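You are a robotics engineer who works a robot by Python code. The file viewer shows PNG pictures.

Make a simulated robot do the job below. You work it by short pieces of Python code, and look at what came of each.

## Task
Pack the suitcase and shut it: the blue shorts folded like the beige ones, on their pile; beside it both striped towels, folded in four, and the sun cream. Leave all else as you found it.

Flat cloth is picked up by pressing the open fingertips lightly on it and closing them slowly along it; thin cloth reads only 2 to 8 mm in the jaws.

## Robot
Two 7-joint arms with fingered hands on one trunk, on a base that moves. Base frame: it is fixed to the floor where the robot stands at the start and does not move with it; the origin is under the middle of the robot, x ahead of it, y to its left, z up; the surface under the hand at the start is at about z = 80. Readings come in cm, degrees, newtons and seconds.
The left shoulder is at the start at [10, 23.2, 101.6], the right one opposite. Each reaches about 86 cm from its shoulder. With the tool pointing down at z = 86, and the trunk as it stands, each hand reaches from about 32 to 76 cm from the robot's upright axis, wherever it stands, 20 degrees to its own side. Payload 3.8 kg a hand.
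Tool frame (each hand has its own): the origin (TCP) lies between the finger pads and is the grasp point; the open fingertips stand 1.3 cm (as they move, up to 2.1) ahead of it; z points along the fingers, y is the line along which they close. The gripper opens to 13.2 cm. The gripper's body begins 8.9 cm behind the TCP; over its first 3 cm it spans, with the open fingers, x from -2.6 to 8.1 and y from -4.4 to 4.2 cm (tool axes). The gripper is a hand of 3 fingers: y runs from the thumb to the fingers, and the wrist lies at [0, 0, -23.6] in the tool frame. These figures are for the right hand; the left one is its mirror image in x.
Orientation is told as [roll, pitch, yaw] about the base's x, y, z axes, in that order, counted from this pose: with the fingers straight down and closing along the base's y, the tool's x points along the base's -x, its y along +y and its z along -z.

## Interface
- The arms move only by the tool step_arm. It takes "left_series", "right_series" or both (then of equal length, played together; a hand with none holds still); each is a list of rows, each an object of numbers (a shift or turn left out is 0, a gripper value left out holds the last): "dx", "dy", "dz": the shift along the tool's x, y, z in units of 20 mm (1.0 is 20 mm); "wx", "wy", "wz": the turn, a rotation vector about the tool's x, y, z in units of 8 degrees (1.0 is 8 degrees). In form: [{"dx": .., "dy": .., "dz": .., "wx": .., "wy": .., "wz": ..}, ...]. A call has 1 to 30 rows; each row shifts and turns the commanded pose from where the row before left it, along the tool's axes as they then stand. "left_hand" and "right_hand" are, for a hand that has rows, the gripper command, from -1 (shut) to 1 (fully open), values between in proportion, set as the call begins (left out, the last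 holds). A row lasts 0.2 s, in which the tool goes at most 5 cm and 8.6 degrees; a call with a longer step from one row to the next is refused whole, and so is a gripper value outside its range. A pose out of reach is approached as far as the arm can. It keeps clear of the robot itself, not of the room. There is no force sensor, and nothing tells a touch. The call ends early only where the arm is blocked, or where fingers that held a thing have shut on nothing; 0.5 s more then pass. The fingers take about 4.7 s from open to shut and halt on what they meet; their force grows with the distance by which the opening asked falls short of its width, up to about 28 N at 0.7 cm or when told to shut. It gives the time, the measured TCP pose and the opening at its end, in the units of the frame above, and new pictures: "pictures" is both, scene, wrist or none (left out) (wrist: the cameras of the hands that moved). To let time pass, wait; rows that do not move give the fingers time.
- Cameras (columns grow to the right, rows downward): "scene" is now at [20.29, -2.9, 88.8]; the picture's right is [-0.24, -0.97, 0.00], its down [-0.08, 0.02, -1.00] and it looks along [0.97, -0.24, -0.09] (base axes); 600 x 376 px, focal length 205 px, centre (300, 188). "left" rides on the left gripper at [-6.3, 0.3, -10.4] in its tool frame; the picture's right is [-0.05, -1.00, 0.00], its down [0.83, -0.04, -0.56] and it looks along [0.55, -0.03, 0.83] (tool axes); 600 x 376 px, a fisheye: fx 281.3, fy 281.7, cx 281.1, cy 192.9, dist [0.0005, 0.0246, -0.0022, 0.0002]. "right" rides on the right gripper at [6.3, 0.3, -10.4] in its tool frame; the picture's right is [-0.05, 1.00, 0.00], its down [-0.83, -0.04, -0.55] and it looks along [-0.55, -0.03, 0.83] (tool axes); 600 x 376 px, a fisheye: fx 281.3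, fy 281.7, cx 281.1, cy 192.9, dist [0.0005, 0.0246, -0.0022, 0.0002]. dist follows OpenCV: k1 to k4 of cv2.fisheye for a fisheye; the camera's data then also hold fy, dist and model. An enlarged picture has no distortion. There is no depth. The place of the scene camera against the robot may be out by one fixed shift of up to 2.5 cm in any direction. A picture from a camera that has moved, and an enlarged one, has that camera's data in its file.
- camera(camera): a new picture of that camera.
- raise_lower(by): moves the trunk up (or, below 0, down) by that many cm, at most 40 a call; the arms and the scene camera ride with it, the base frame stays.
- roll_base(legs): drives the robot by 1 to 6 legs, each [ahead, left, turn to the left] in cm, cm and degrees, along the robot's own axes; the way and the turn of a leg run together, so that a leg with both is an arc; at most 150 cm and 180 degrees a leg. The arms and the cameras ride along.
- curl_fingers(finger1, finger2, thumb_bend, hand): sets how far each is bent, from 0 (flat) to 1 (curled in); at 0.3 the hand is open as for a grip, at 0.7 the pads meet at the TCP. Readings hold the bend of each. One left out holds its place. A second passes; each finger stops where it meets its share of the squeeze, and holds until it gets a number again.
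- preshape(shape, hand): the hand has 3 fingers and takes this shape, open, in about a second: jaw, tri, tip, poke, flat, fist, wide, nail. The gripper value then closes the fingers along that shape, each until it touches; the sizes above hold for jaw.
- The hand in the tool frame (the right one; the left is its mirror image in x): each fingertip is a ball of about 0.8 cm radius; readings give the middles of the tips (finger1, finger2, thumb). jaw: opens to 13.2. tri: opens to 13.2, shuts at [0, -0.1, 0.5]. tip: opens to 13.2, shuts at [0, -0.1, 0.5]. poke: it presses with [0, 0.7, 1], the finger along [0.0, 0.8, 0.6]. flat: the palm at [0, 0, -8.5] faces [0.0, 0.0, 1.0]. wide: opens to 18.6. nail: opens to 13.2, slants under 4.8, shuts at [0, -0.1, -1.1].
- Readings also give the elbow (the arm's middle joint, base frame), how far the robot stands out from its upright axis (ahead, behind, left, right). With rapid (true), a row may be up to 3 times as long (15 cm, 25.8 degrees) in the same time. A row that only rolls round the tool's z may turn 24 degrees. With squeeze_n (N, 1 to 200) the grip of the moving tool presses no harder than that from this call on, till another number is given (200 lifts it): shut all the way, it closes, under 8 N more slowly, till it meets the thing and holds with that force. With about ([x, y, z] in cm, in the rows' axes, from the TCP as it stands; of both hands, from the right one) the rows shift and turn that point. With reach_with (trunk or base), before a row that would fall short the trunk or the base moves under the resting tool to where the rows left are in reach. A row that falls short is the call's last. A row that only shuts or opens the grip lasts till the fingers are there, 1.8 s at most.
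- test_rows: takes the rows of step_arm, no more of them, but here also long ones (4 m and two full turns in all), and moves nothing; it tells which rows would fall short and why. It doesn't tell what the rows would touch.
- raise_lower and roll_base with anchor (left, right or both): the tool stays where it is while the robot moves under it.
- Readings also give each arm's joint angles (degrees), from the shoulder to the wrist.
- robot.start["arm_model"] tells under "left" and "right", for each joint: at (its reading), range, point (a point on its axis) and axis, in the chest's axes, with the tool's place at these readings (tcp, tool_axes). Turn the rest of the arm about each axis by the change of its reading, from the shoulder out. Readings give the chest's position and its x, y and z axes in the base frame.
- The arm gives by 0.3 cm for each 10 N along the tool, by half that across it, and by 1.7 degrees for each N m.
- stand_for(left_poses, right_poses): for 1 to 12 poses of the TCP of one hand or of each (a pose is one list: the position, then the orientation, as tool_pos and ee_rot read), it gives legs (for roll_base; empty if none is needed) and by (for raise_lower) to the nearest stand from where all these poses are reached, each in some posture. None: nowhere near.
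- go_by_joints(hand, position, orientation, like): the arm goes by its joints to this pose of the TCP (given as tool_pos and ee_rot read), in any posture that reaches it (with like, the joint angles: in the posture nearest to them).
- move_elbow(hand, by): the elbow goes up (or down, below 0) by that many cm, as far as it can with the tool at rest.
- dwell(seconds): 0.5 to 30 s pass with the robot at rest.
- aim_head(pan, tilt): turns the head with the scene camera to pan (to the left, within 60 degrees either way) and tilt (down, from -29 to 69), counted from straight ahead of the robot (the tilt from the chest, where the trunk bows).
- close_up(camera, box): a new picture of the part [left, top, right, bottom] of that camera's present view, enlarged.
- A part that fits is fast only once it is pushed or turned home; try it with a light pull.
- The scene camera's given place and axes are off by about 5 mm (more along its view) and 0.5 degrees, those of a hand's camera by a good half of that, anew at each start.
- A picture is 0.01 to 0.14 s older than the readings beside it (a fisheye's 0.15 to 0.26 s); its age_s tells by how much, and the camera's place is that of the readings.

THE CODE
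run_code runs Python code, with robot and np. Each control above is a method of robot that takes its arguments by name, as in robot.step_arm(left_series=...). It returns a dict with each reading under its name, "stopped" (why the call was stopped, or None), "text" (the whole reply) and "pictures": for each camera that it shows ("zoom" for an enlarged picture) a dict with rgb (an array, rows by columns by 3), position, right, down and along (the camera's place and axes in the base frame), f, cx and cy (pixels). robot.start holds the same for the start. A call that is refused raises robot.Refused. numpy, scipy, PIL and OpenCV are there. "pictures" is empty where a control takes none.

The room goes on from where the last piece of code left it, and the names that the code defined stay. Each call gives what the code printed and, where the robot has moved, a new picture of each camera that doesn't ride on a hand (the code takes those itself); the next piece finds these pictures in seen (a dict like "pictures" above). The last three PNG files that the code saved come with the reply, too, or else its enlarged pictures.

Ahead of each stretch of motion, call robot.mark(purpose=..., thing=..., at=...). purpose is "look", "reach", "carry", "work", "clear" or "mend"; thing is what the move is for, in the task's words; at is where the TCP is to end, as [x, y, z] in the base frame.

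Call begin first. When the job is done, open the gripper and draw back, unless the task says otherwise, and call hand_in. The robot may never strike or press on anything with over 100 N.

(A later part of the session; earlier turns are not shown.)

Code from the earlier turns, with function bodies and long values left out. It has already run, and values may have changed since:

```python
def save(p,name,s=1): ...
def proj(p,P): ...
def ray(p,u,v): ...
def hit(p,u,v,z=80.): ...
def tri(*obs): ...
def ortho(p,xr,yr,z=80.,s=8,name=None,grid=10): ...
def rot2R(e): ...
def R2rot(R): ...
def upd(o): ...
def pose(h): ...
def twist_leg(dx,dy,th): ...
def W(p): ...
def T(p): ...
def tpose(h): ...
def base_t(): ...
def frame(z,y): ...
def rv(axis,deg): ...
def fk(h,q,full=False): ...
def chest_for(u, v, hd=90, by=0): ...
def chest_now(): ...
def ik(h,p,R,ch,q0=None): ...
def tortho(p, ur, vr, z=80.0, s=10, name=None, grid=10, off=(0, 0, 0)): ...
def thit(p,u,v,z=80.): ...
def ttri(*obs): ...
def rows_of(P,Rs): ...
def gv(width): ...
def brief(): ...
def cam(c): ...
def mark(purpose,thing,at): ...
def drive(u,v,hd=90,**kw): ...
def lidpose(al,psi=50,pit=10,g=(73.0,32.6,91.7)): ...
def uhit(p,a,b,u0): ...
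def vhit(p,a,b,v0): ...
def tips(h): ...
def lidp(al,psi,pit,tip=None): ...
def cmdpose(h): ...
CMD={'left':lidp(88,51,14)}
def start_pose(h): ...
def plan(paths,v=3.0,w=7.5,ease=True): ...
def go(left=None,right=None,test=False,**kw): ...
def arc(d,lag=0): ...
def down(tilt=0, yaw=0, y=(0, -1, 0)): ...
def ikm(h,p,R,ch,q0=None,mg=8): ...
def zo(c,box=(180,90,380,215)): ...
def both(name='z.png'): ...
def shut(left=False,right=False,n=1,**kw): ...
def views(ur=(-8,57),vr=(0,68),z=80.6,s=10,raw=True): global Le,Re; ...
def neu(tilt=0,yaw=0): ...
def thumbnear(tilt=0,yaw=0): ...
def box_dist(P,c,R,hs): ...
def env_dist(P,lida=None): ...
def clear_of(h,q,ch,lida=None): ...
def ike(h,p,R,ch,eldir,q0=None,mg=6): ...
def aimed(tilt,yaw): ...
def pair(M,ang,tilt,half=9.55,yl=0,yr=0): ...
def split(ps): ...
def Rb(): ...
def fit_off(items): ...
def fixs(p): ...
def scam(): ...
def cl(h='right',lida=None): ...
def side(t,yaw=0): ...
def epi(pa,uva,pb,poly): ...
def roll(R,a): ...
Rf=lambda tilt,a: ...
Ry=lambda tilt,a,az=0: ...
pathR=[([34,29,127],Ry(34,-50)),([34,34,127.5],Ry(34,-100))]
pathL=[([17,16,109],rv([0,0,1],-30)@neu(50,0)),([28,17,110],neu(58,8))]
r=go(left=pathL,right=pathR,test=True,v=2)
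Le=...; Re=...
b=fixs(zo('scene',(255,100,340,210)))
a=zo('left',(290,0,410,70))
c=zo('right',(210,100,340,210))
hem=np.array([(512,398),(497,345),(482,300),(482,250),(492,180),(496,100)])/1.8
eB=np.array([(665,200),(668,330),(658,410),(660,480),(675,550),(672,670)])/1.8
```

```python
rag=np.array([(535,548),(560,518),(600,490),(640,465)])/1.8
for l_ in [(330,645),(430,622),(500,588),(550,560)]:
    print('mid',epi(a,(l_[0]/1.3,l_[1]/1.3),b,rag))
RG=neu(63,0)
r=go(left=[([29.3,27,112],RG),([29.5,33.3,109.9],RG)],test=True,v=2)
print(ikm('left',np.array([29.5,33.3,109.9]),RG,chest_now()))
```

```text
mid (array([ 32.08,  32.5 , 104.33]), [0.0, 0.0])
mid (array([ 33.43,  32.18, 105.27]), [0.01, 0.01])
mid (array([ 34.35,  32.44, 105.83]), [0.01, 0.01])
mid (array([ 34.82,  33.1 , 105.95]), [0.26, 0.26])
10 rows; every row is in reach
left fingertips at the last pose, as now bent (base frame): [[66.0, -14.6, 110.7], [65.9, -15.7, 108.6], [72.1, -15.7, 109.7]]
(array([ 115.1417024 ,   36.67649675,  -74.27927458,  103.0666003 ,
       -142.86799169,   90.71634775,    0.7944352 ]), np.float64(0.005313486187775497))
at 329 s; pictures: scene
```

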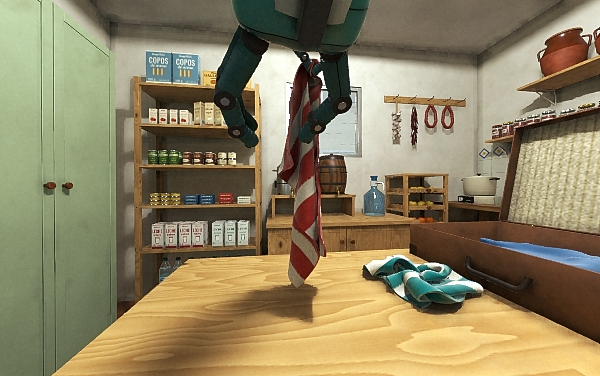

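```python
mark('reach','red striped towel',[29.3,33.3,109.9])
go(left=[([29.2,24,111.6],RG),([29.2,29.5,110.8],RG)],lg=gv(2.6),v=1.8)
b=fixs(zo('scene',(255,110,340,210))); save(b,'z.png',1.6)
a=zo('left',(200,20,400,220)); save(a,'l.png',1.4)
```

```text
left [ 29.22  29.48 110.74] z [ 0.    0.89 -0.46] y [-1. -0. -0.] w 2.57 q [130, 40, -89, 110, -132, 86, 15] elb [ -0.   8. 128.]
right [ 33.99  33.89 127.52] z [-0.    0.56 -0.83] y [ 0.98 -0.14 -0.1 ] w 0.58 q [138, 45, -71, 66, 86, -96, 151] elb [ 55.   5. 133.]
t 331.3 base [ 26.6 -28.   90.5] chest z 113.42 stopped: None
at 331 s; pictures: scene, z.png, l.png
```

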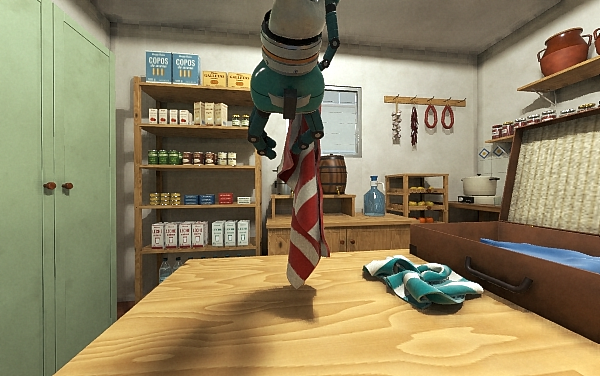

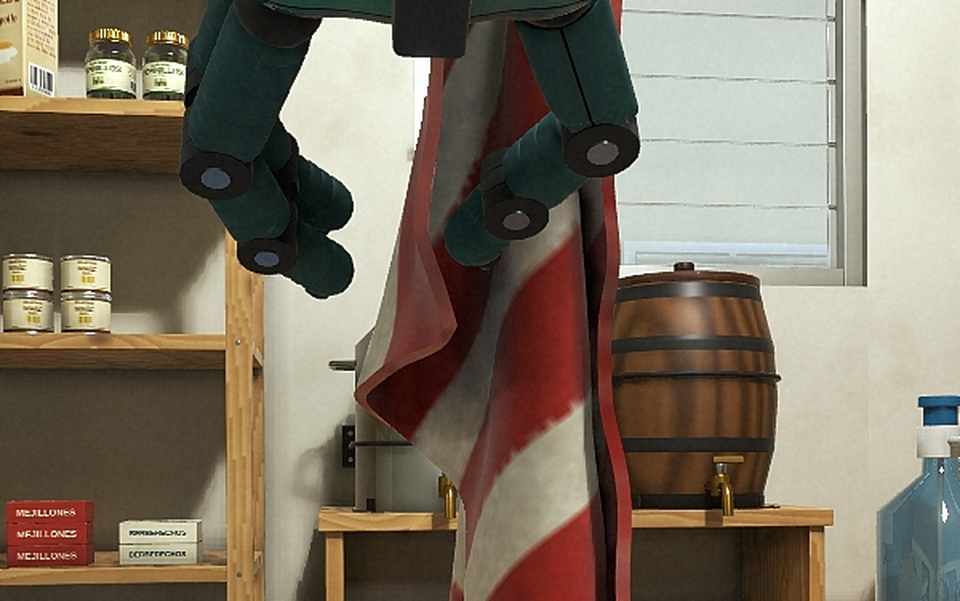

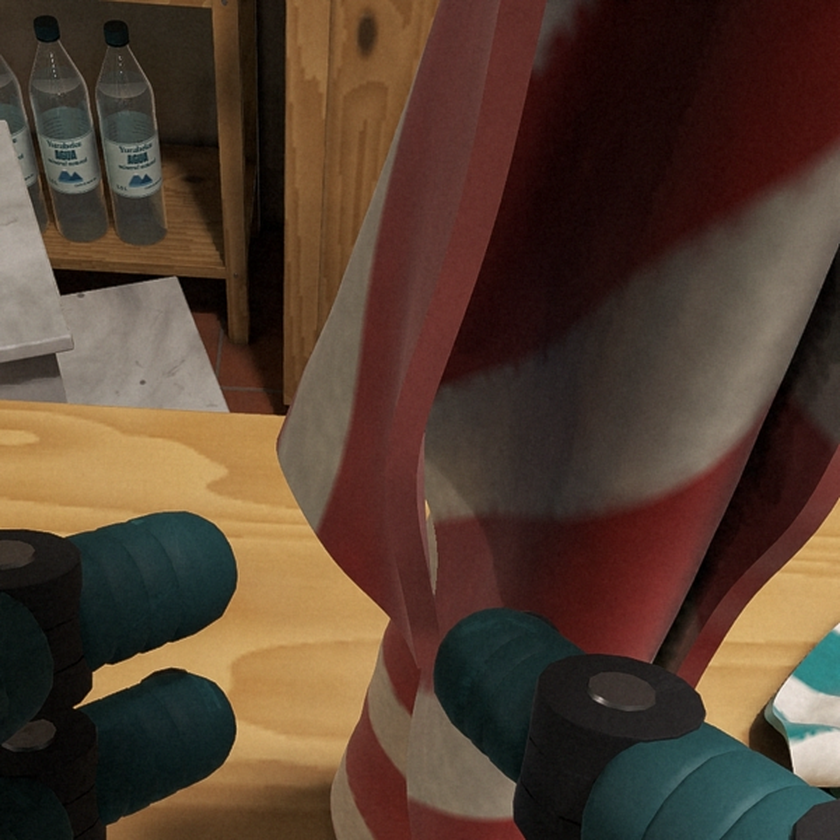

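```python
a0=a
go(left=[([29.7,31,110.4],RG),([29.5,33.5,109.8],RG)],v=1.2)
b=fixs(zo('scene',(255,110,340,210))); save(b,'z.png',1.6)
a=zo('left',(200,60,400,260)); save(a,'l.png',1.4)
```

```text
left [ 29.46  33.53 109.83] z [-0.    0.89 -0.46] y [-1. -0.  0.] w 2.57 q [128, 38, -91, 103, -134, 81, 11] elb [  1.   8. 127.]
right [ 33.99  33.89 127.61] z [-0.    0.56 -0.83] y [ 0.98 -0.14 -0.1 ] w 0.58 q [138, 45, -71, 66, 86, -96, 151] elb [ 55.   5. 133.]
t 332.8 base [ 26.6 -27.9  90.5] chest z 113.51 stopped: None
at 333 s; pictures: scene, z.png, l.png
```

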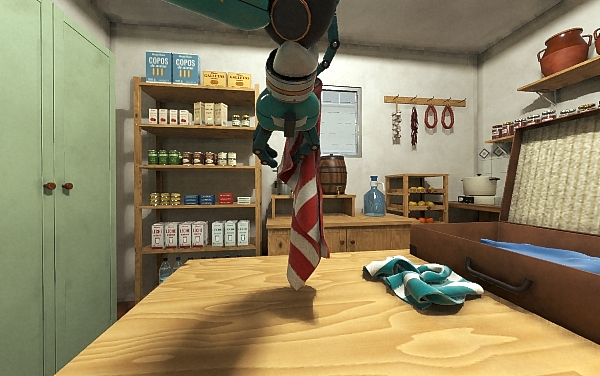

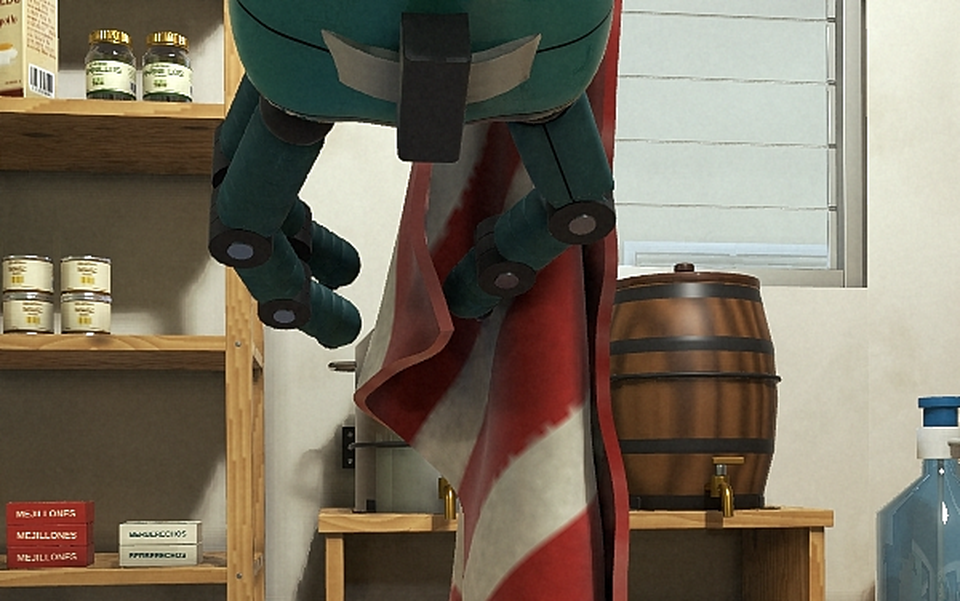

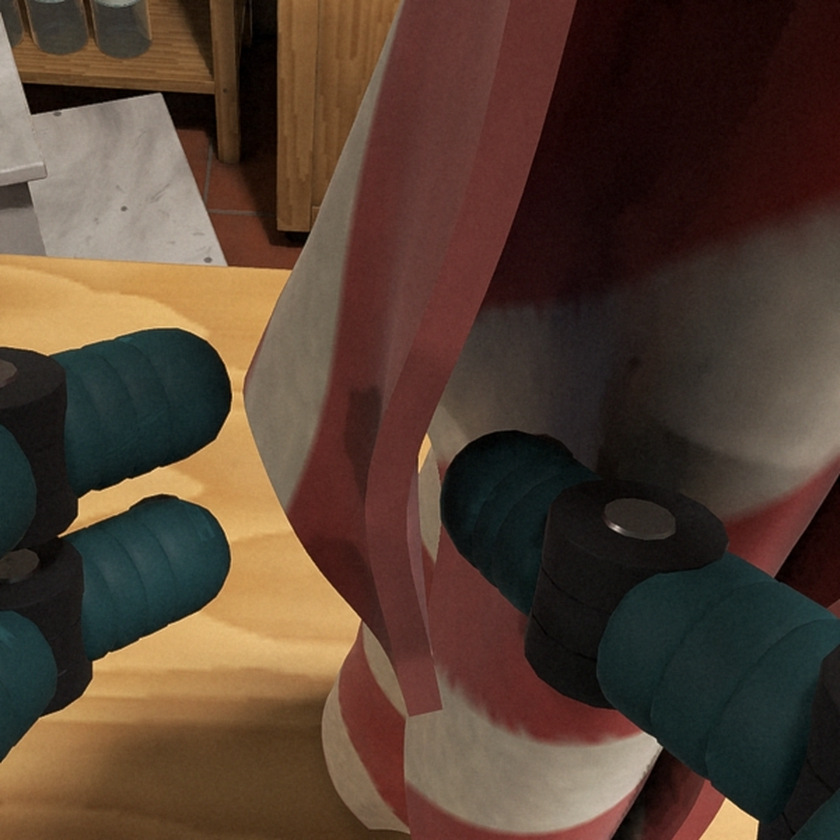

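```python
o=shut(left=True); brief()
Lf=lambda tilt,a: rv([1,0,0],tilt)@rv([0,0,1],a)@thumbnear(0)
print((Lf(63,90)-RG).round(2).max())
pathL=[([25,30,113],Lf(58,62)),([21.5,25,118.5],Lf(48,28)),([20,22,124],aimed(38,0))]
pathR=[([36.5,31,127.5],Ry(35,-65)),([39.5,26,126.5],Ry(36,-30)),([41,22,124],aimed(38,0))]
r=go(left=pathL,right=pathR,test=True,v=2)
if 'every row is in reach' in r['text']:
    mark('work','red striped towel',[20,22,124])
    go(left=pathL,right=pathR,v=2,w=6)
    ps=scam(); save(ps,'s.png',1.7); both()
```

```text
left [ 29.47  33.51 109.79] z [ 0.    0.89 -0.46] y [-1. -0. -0.] w 0.0 q [128, 38, -91, 103, -134, 81, 11] elb [  1.   8. 127.]
right [ 33.99  33.89 127.49] z [-0.    0.56 -0.83] y [ 0.98 -0.14 -0.1 ] w 0.58 q [137, 45, -72, 66, 86, -96, 151] elb [ 55.   5. 133.]
t 334.9 base [ 26.6 -28.   90.5] chest z 113.51 stopped: None
0.0
15 rows; every row is in reach
left fingertips at the last pose, as now bent (base frame): [[59.8, -25.8, 123.8], [57.4, -25.4, 123.8], [58.5, -26.7, 123.2]]
right fingertips at the last pose, as now bent (base frame): [[78.4, -26.5, 124.9], [80.8, -26.8, 124.6], [79.5, -27.8, 124.2]]
left [ 20.02  21.95 123.92] z [ 0.    0.62 -0.79] y [0.   0.79 0.62] w 0.0 q [150, 59, -86, 104, -83, 86, -104] elb [ -8.  -2. 138.]
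right [ 40.92  21.93 123.93] z [-0.    0.61 -0.79] y [-0.    0.79  0.61] w 0.52 q [134, 69, -67, 109, 92, -97, 71] elb [ 68.  -0. 132.]
t 339.4 base [ 26.6 -27.9  90.5] chest z 113.46 stopped: None
at 340 s; pictures: scene, s.png, z.png
```

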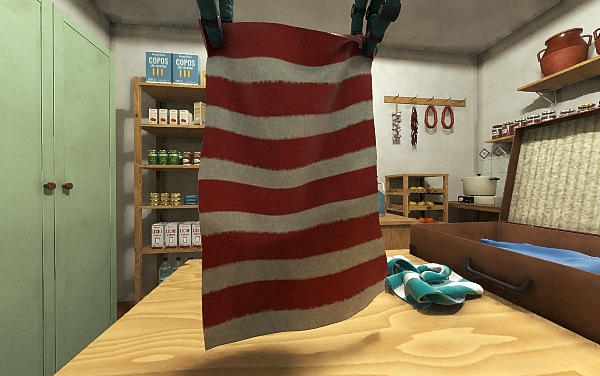

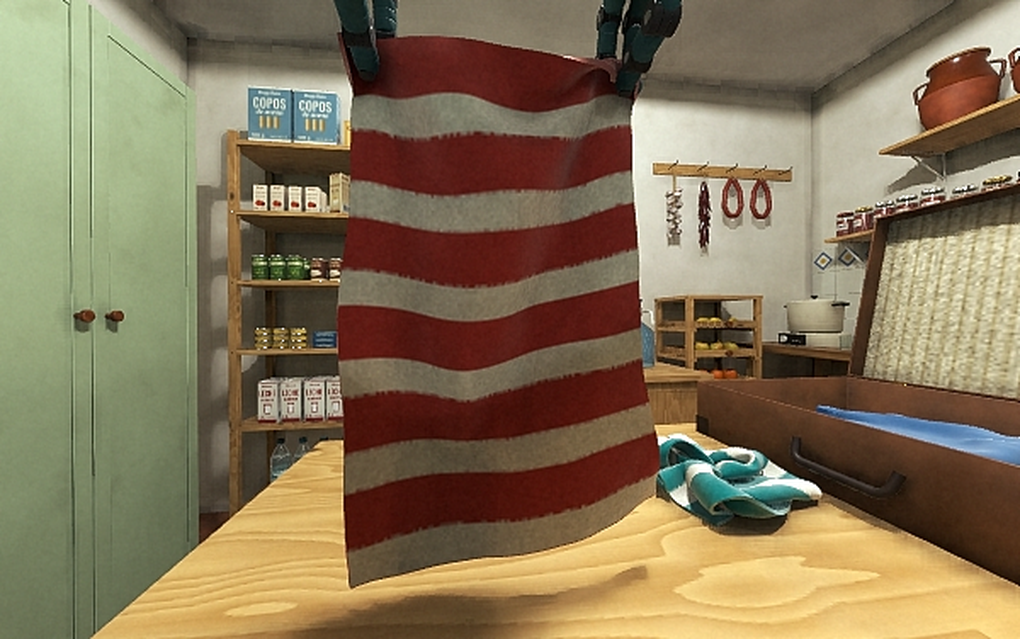

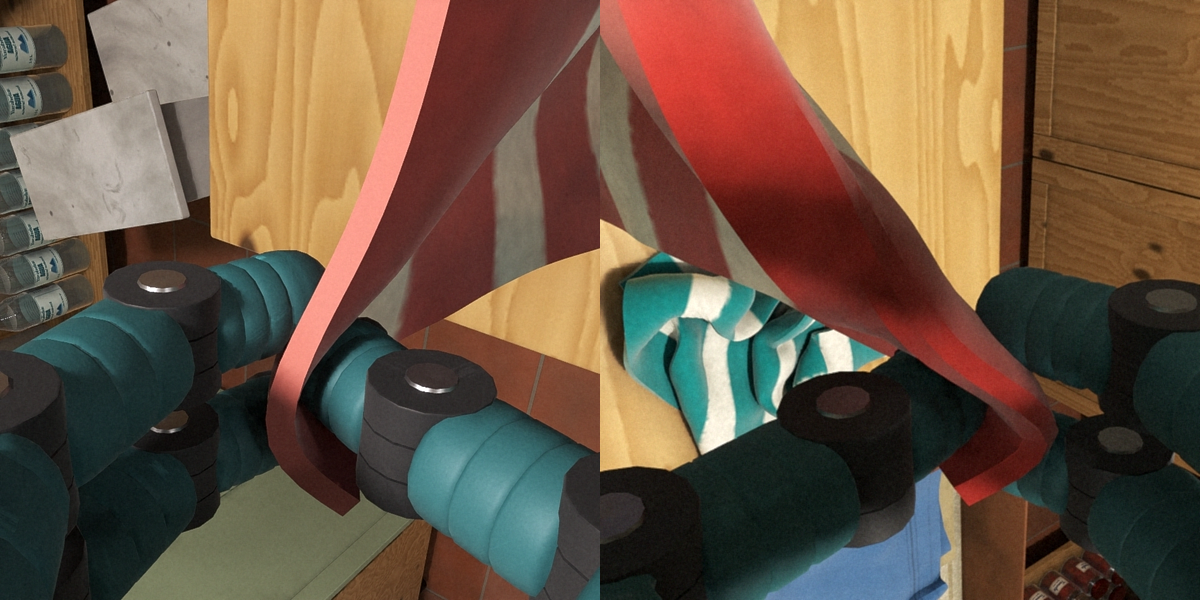

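```python
def pr(M,tilt,half=11.4,dzr=0,dvr=0,ang=0):
    l,r_=pair(M,ang,tilt,half=half); return l,(r_[0]+np.array([0,dvr,dzr]),r_[1])
def sp(L): return dict(left=[x[0] for x in L],right=[x[1] for x in L])
U0=30.3
L=[pr([U0,14,123.5],38,dzr=-0.8)]
r=go(**sp(L),test=True,v=2)
mark('work','red striped towel',[U0-11.4,34.5,100])
go(**sp(L),v=1.5)
upd(robot.aim_head(pan=-4,tilt=22))
ps=scam(); save(ps,'s.png',1.7); views((8,52),(0,44),z=84,s=14,raw=False); save(Le,'l.png',1.5)
```

```text
6 rows; every row is in reach
left fingertips at the last pose, as now bent (base frame): [[58.0, -33.7, 123.3], [55.6, -33.3, 123.3], [56.7, -34.4, 122.8]]
right fingertips at the last pose, as now bent (base frame): [[78.4, -34.5, 123.6], [80.8, -34.9, 123.3], [79.5, -35.9, 123.0]]
left [ 18.89  13.96 123.44] z [ 0.    0.61 -0.79] y [0.   0.79 0.61] w 0.0 q [152, 64, -80, 118, -78, 91, -94] elb [-11.  -4. 138.]
right [ 41.71  13.91 122.71] z [-0.    0.61 -0.79] y [0.   0.79 0.61] w 0.52 q [137, 75, -62, 124, 99, -100, 82] elb [ 70.  -3. 132.]
t 343.8 base [ 26.6 -27.9  90.5] chest z 113.49 stopped: None
at 345 s; pictures: scene, s.png, o.png, l.png
```

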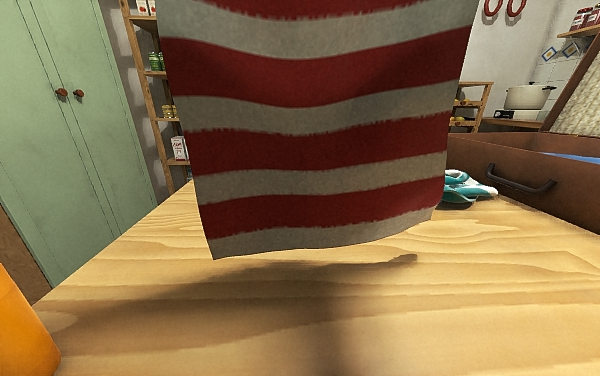

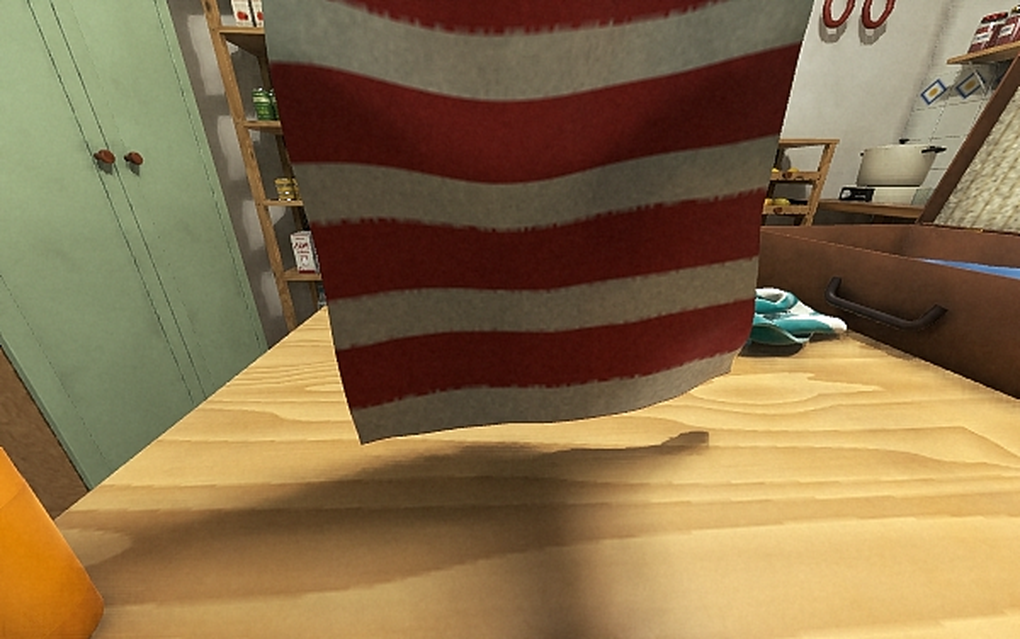

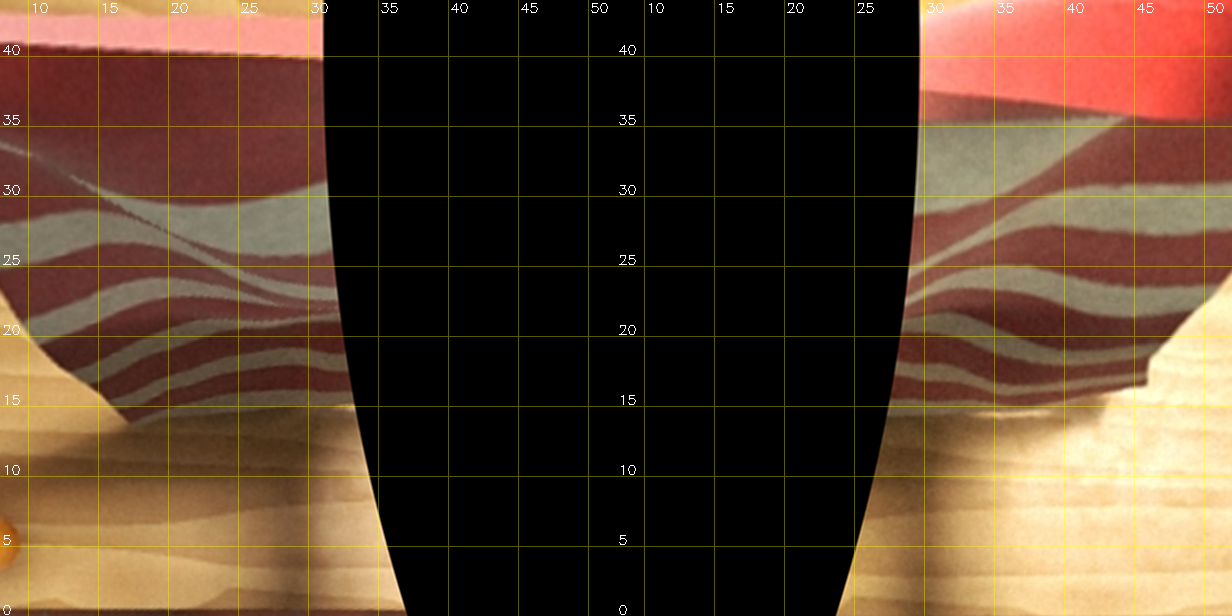

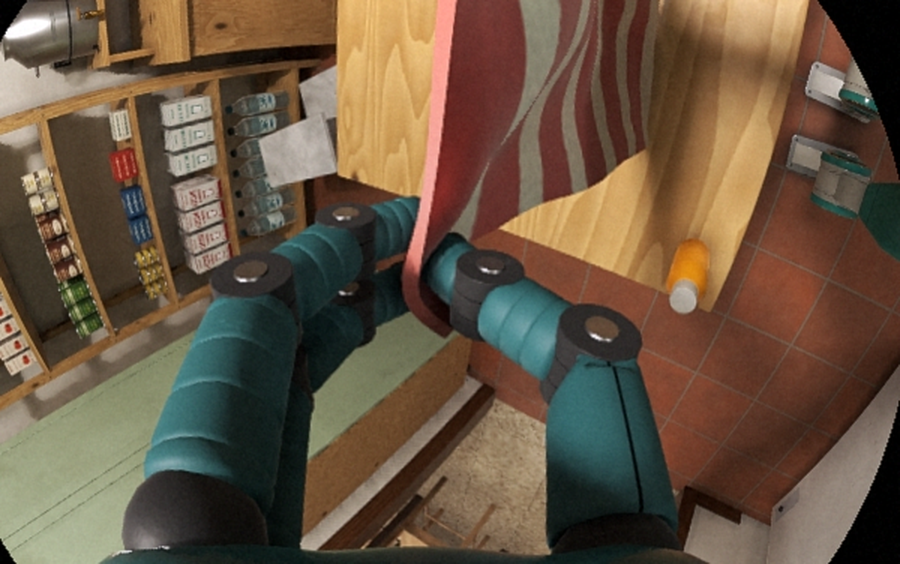

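```python
print(ttri((ps,362/1.7,443/1.7),(Le,645/1.5,150/1.5)))
uv=proj(Re,W(np.array([45.9,16.5,84.]))); print(uv, ttri((ps,731/1.7,372/1.7),(Re,*uv)))
```

```text
(array([16.47, 14.  , 81.61]), [0.11, 0.11])
[152.60163502 108.78296755] (array([45.38, 16.65, 84.7 ]), [0.46, 0.46])
at 345 s; pictures: none, as the robot has not moved
```

```python
L=[pr([U0,14,121.6],38,dzr=-2.8),pr([U0,21,120.3],38,dzr=-2.8),pr([U0,28.5,113.5],34,dzr=-2.8),pr([U0,34,105],28,dzr=-2.8),pr([U0,35.5,101],25,dzr=-2.8)]
go(**sp(L),v=2.2)
ps=scam(); save(ps,'s.png',1.7); views((8,52),(2,46),z=80.4,s=14,raw=False)
```

```text
left [ 18.93  35.53 100.96] z [ 0.    0.42 -0.91] y [-0.    0.91  0.42] w 0.0 q [123, 47, -92, 83, -92, 70, -116] elb [ -5.   8. 125.]
right [41.69 35.43 98.21] z [ 0.    0.42 -0.91] y [0.   0.91 0.42] w 0.52 q [110, 57, -79, 90, 79, -75, 60] elb [ 65.   7. 120.]
t 349.4 base [ 26.6 -28.   90.5] chest z 113.41 stopped: None
at 350 s; pictures: scene, s.png, o.png
```

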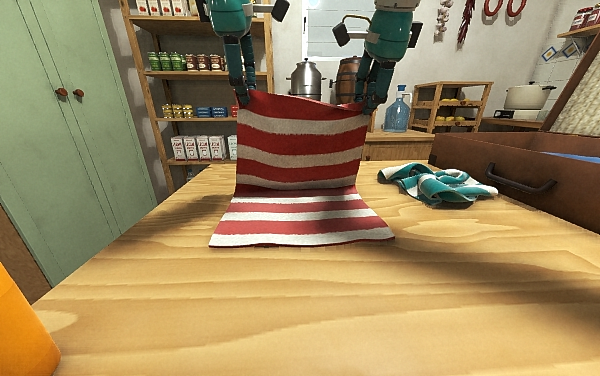

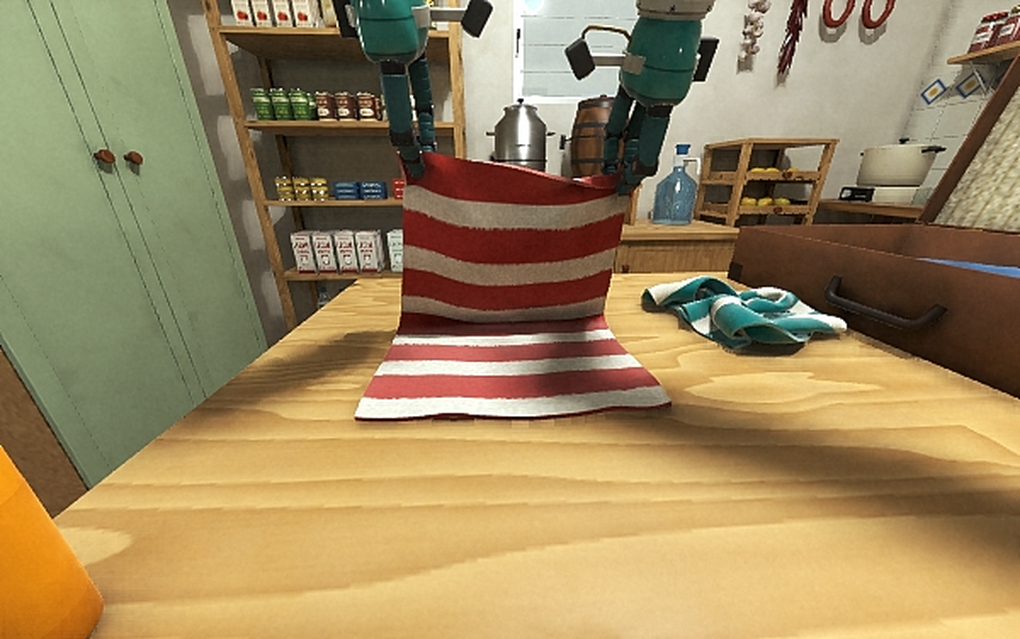

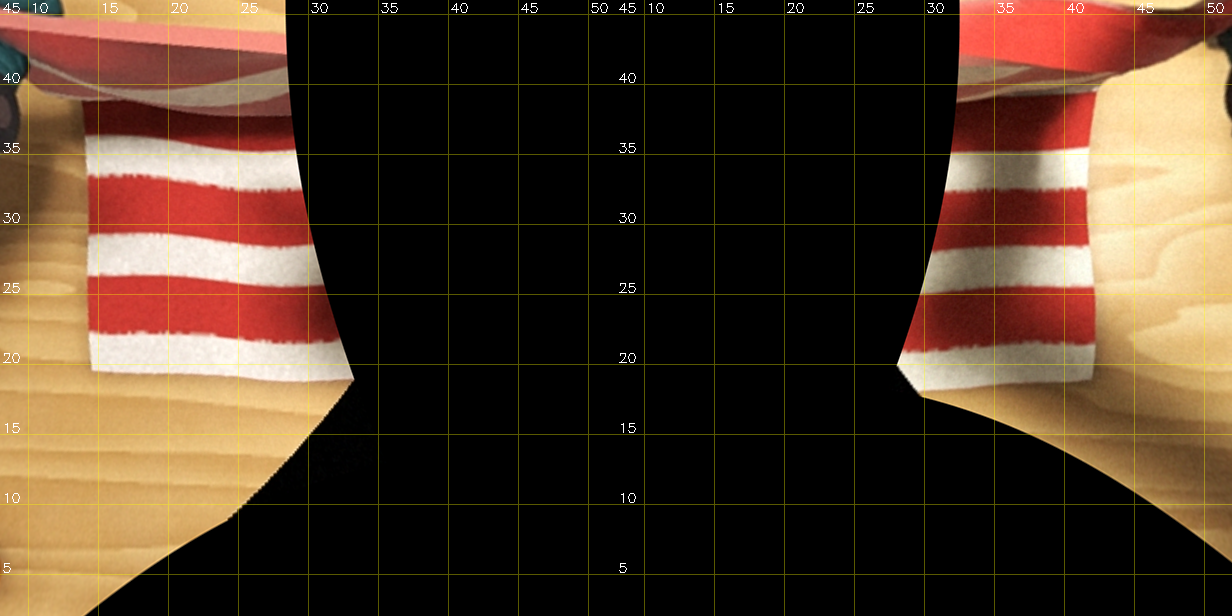

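```python
U1=28.6
L=[pr([29.3,34,97],30,half=11.5,dzr=-2.3,dvr=0.6),pr([U1,29,90.5],42,half=11.6,dzr=-1.4,dvr=1.5),pr([U1,21.7,84.4],52,half=11.6,dzr=0,dvr=2.0)]
mark('work','red striped towel',[17,21.7,84.4])
go(**sp(L),v=1.8)
b=fixs(zo('scene',(180,150,420,280))); save(b,'s.png',1.7); views((8,50),(8,46),z=80.6,s=15,raw=False)
```

```text
left [17.05 21.59 84.39] z [ 0.01  0.79 -0.62] y [-0.    0.62  0.79] w 0.0 q [104, 47, -109, 129, -160, 85, -56] elb [ -8.   8. 114.]
right [40.21 23.57 84.46] z [ 0.    0.78 -0.62] y [0.   0.62 0.78] w 0.52 q [88, 57, -92, 129, 15, -83, 108] elb [ 68.   5. 110.]
t 353.7 base [ 26.6 -27.9  90.5] chest z 113.41 stopped: None
at 354 s; pictures: scene, s.png, o.png
```

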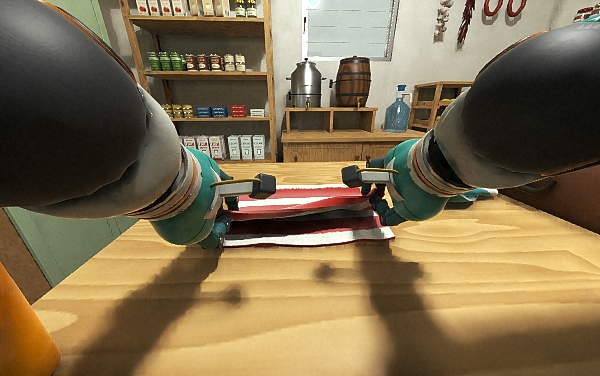

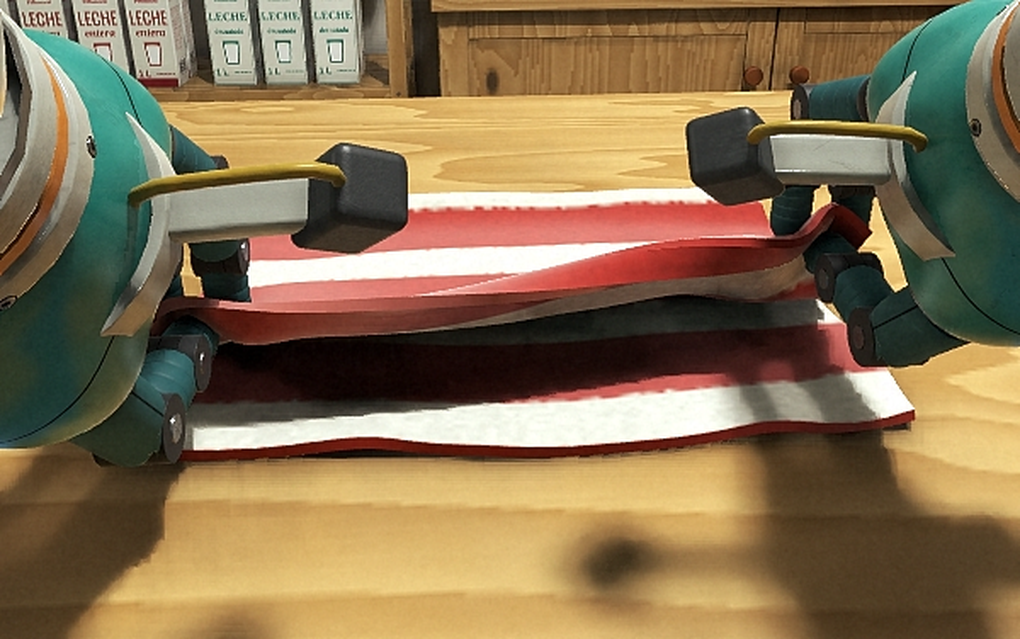

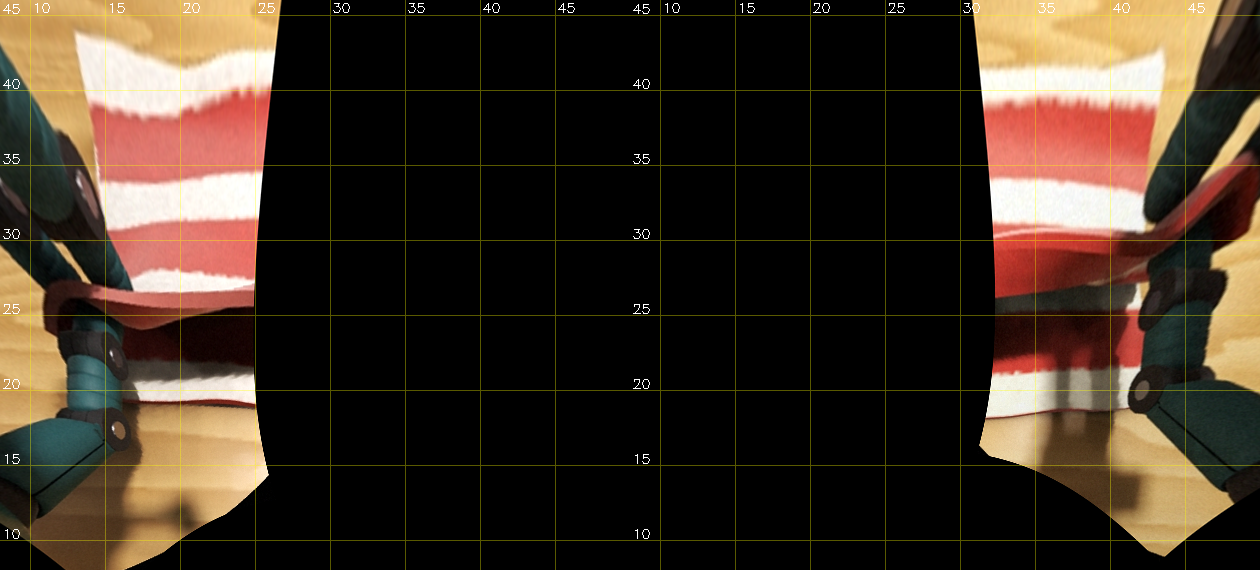

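```python
mark('clear','red striped towel',[17,15,92])
L=[pr([U1,21.7,85.2],52,half=11.6,dvr=2.0)]
go(**sp(L),lg=gv(6),rg=gv(6),v=0.1,quiet=True)
L=[pr([U1,17.5,85.2],50,half=11.6,dvr=1.0),pr([U1,16,88],42,half=11.6,dvr=0.5),pr([U1,20,98],20,half=12)]
go(**sp(L),v=[1.2,1.5,3.0])
b=fixs(zo('scene',(180,150,420,280))); save(b,'s.png',1.7); views((8,50),(8,46),z=80.8,s=15,raw=False)
```

```text
left [16.63 20.02 97.93] z [ 0.    0.34 -0.94] y [-0.    0.94  0.34] w 6.03 q [122, 61, -90, 119, -94, 75, -95] elb [-12.   4. 126.]
right [40.54 19.94 98.01] z [-0.01  0.34 -0.94] y [-0.    0.94  0.34] w 6.07 q [107, 66, -73, 122, 82, -85, 81] elb [ 70.   4. 121.]
t 359.9 base [ 26.6 -28.   90.5] chest z 113.48 stopped: None
at 360 s; pictures: scene, s.png, o.png
```

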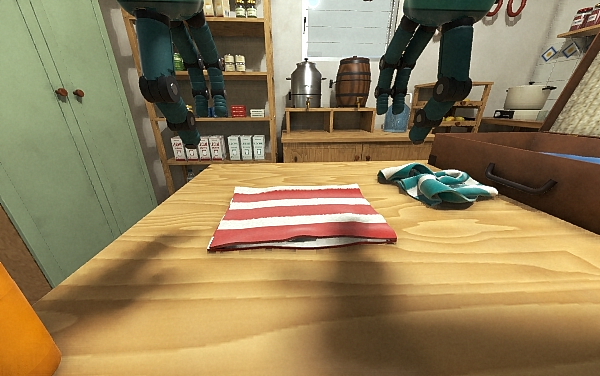

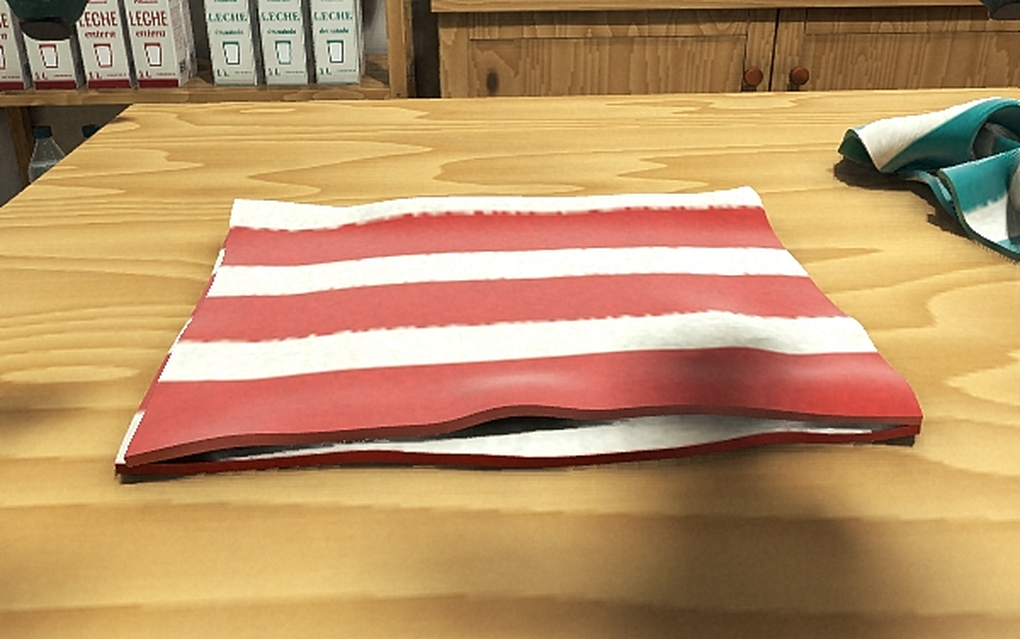

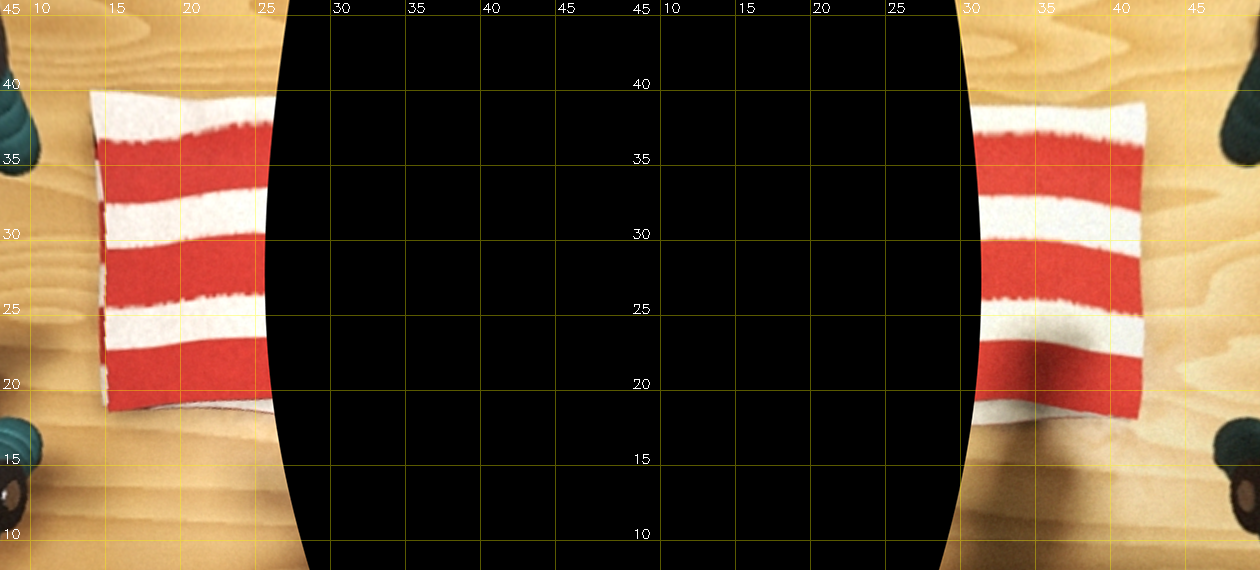

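```python
print(chest_now()[0])
for bs in [(31.5,-24,90),(30,-24,84),(34,-24,90)]:
    ch=chest_for(*bs,-5)
    print(bs,ch[0].round(1))
    for h,p,R in [('left',[16.6,35.3,81.5],neu()),('right',[16.6,21,81.5],neu()),('left',[28,35.3,91],neu(8)),('left',[38,35.3,84],neu(10)),('left',[38,35.3,84],neu(15)),('left',[42,35.3,86],neu(18)),('right',[38,21,84],side(-10)@np.eye(3))]:
        q,e=ikm(h,np.array(p,float),R,ch); print('  ',h,p,q.round(),round(e,2))
```

```text
[ 27.01212295 -26.25495218 113.48      ]
(31.5, -24, 90) [ 31.5 -27.5 123.2]
   left [16.6, 35.3, 81.5] [ 75.  15. -84.  22. -86.  70. -69.] 0.49
   right [16.6, 21, 81.5] [ 81. -15. -89.  23.  91. -71. -36.] 0.16
   left [28, 35.3, 91] [  81.   15.  -73.   42. -102.   76.  -47.] 0.0
   left [38, 35.3, 84] [ 82.  -4. -90.  22. -91.  62. -46.] 2.38
   left [38, 35.3, 84] [ 81.  -5. -88.  22. -97.  60. -44.] 1.12
   left [42, 35.3, 86] [ 84.  -8. -89.  22. -99.  60. -39.] 1.63
   right [38, 21, 84] [ 69.  37. -82.  85.  82. -65. -28.] 0.0
(30, -24, 84) [ 29.6 -27.5 123.2]
   left [16.6, 35.3, 81.5] [ 69.  26. -75.  39. -97.  73. -59.] 0.0
   right [16.6, 21, 81.5] [ 82. -15. -90.  29.  91. -69. -36.] 1.21
   left [28, 35.3, 91] [  79.   23.  -75.   53. -102.   76.  -39.] 0.0
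   left [38, 35.3, 84] [ 81.  -0. -88.  22. -92.  64. -44.] 1.21
   left [38, 35.3, 84] [  77.   -2.  -72.   23. -114.   65.  -42.] 0.0
   left [42, 35.3, 86] [  82.   -5.  -86.   22. -102.   62.  -36.] 0.6
   right [38, 21, 84] [ 71.  31. -81.  80.  84. -66. -35.] 0.0
(34, -24, 90) [ 34.  -27.5 123.2]
   left [16.6, 35.3, 81.5] [ 73.  17. -81.  22. -89.  71. -72.] 0.24
   right [16.6, 21, 81.5] [ 82. -15. -90.  26.  92. -69. -33.] 1.6
   left [28, 35.3, 91] [  80.   19.  -74.   47. -102.   76.  -46.] 0.0
   left [38, 35.3, 84] [ 81.  -2. -89.  22. -91.  63. -49.] 1.46
   left [38, 35.3, 84] [  79.   -3.  -79.   22. -105.   62.  -46.] 0.16
   left [42, 35.3, 86] [  83.   -6.  -85.   22. -102.   61.  -41.] 0.55
   right [38, 21, 84] [ 70.  33. -82.  83.  82. -65. -27.] 0.0
at 360 s; pictures: none, as the robot has not moved
```

```python
print(chest_for(26.6,-28,90.5,5)[0],chest_for(26.6,-28,90.5,5)[1].round(2),chest_now()[1].round(2))
for bs,by in [((31,-24,90),5),((29,-24.5,86),5),((26.6,-28,90.5),13),((26.6,-28,90.5),17)]:
    ch=chest_for(*bs,by)
    print(bs,by,ch[0].round(1))
    for h,p,R in [('left',[16.6,35.3,81.5],neu()),('right',[16.6,21,81.5],neu()),('left',[28,35.3,91],neu(4)),('left',[38,35.3,84],neu(0)),('left',[38,35.3,84],neu(10)),('left',[42,35.3,86],neu(12)),('right',[38,21,84],neu(10))]:
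        q,e=ikm(h,np.array(p,float),R,ch); print('  ',h,p,q.round(),round(e,2))
```

```text
[ 26.59657013 -27.60697629 113.18      ] [[-0.01 -1.   -0.  ]
 [ 0.97 -0.01  0.25]
 [-0.25  0.    0.97]] [[-0.01 -1.   -0.  ]
 [ 0.95 -0.01  0.32]
 [-0.32  0.    0.95]]
(31, -24, 90) 5 [ 31.  -23.6 113.2]
   left [16.6, 35.3, 81.5] [ 88.  38. -70.  63. -98.  84. -47.] 0.0
   right [16.6, 21, 81.5] [ 98.   6. -77.  63.  82. -84. -14.] 0.0
   left [28, 35.3, 91] [ 99.  28. -67.  60. -98.  91. -38.] 0.0
   left [38, 35.3, 84] [105.   2. -84.  22. -82.  81. -49.] 0.65
   left [38, 35.3, 84] [  98.   10.  -70.   46. -108.   81.  -34.] 0.0
   left [42, 35.3, 86] [ 102.    3.  -70.   37. -107.   80.  -35.] 0.0
   right [38, 21, 84] [ 86.  45. -72. 110.  71. -86.  -7.] 0.0
(29, -24.5, 86) 5 [ 29.  -24.1 113.2]
   left [16.6, 35.3, 81.5] [ 87.  42. -70.  66. -97.  84. -44.] 0.0
   right [16.6, 21, 81.5] [ 99.   4. -77.  61.  83. -83. -18.] 0.0
   left [28, 35.3, 91] [ 98.  30. -67.  62. -98.  91. -35.] 0.0
   left [38, 35.3, 84] [104.   4. -83.  22. -84.  82. -47.] 0.51
   left [38, 35.3, 84] [  97.   12.  -69.   47. -108.   82.  -32.] 0.0
   left [42, 35.3, 86] [ 101.    5.  -68.   37. -109.   81.  -33.] 0.0
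   right [38, 21, 84] [ 87.  43. -72. 107.  71. -85. -12.] 0.0
(26.6, -28, 90.5) 13 [ 26.6 -24.5 105.2]
   left [16.6, 35.3, 81.5] [105.  36. -63.  58. -99.  95. -46.] 0.0
   right [16.6, 21, 81.5] [108.  19. -65.  76.  81. -97. -12.] 0.0
   left [28, 35.3, 91] [ 119.   21.  -62.   44. -100.   99.  -43.] 0.0
   left [38, 35.3, 84] [125.   4. -89.  22. -74.  85. -47.] 2.68
   left [38, 35.3, 84] [ 120.    1.  -65.   22. -106.   86.  -44.] 0.0
   left [42, 35.3, 86] [127.  -1. -87.  22. -84.  80. -41.] 1.35
   right [38, 21, 84] [ 98.  57. -60. 114.  79. -95. -12.] 0.0
(26.6, -28, 90.5) 17 [ 26.6 -22.9 101.2]
   left [16.6, 35.3, 81.5] [112.  40. -59.  65. -99. 101. -42.] 0.0
   right [16.6, 21, 81.5] [ 117.   22.  -63.   80.   84. -101.   -8.] 0.0
   left [28, 35.3, 91] [ 127.   24.  -59.   48. -100.  104.  -40.] 0.0
   left [38, 35.3, 84] [133.   6. -88.  22. -74.  90. -46.] 1.77
   left [38, 35.3, 84] [ 126.    8.  -62.   36. -108.   92.  -37.] 0.0
   left [42, 35.3, 86] [136.   1. -82.  22. -87.  85. -40.] 0.58
   right [38, 21, 84] [ 105.   59.  -54.  117.   84. -101.  -10.] 0.0
at 360 s; pictures: none, as the robot has not moved
```

```python
mark('reach','red striped towel',[16.6,35.3,81.4])
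drive(30.5,-24.3,89.5); CMD.clear(); brief()
pathL=[([18,31,95],Lf(8,50)),([16.6,35.3,89],neu(2)),([16.6,35.3,85],neu(1))]
pathR=[([32,21,96],Lf(10,45)),([18.5,21,90],neu(3)),([16.7,21,85],neu(2))]
r=go(left=pathL,right=pathR,test=True,v=3)
```

```text
drive: [ 31.  -24.9  89.9] None head pan, tilt: [-4.0, 22.0]
left [21.38 23.81 97.96] z [ 0.01  0.34 -0.94] y [0.01 0.94 0.34] w 6.03 q [122, 61, -90, 119, -94, 75, -94] elb [ -7.   9. 126.]
right [45.28 23.31 97.95] z [ 0.    0.34 -0.94] y [0.01 0.94 0.34] w 6.07 q [107, 66, -73, 122, 82, -85, 81] elb [ 74.   7. 121.]
t 361.3 base [ 31.  -24.9  89.9] chest z 113.45 stopped: None
16 rows; every row is in reach
left fingertips at the last pose, as now bent (base frame): [[52.4, -11.3, 84.4], [52.2, -13.7, 84.5], [60.0, -13.1, 84.6]]
right fingertips at the last pose, as now bent (base frame): [[51.2, -28.0, 84.5], [51.4, -25.6, 84.6], [58.9, -27.4, 84.6]]
at 361 s; pictures: scene
```

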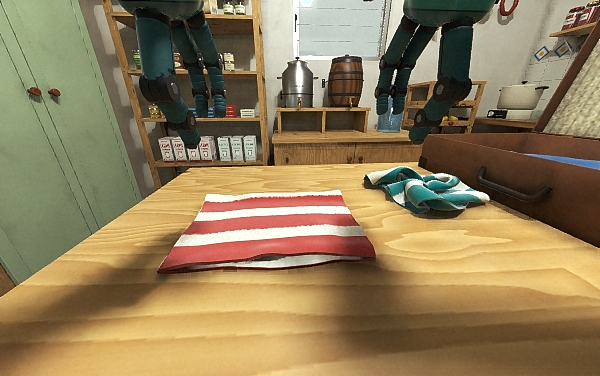

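```python
go(left=pathL,right=pathR,v=3,lg=gv(4.5),rg=gv(4.5))
views((6,30),(14,44),z=80.7,s=24,raw=False); ps=scam(); save(ps,'s.png',1.7); save(Le,'l.png',1.5)
```

```text
left [16.48 35.3  85.01] z [ 0.    0.02 -1.  ] y [-1.  0. -0.] w 4.52 q [107, 46, -94, 71, -79, 73, -44] elb [ -2.  13. 116.]
right [16.58 20.93 85.02] z [ 0.    0.03 -1.  ] y [-1.  0.  0.] w 4.45 q [108, 10, -80, 70, 87, -83, -8] elb [ 45.  13. 112.]
t 365.5 base [ 31.  -24.9  89.9] chest z 113.46 stopped: None
at 366 s; pictures: scene, o.png, s.png, l.png
```

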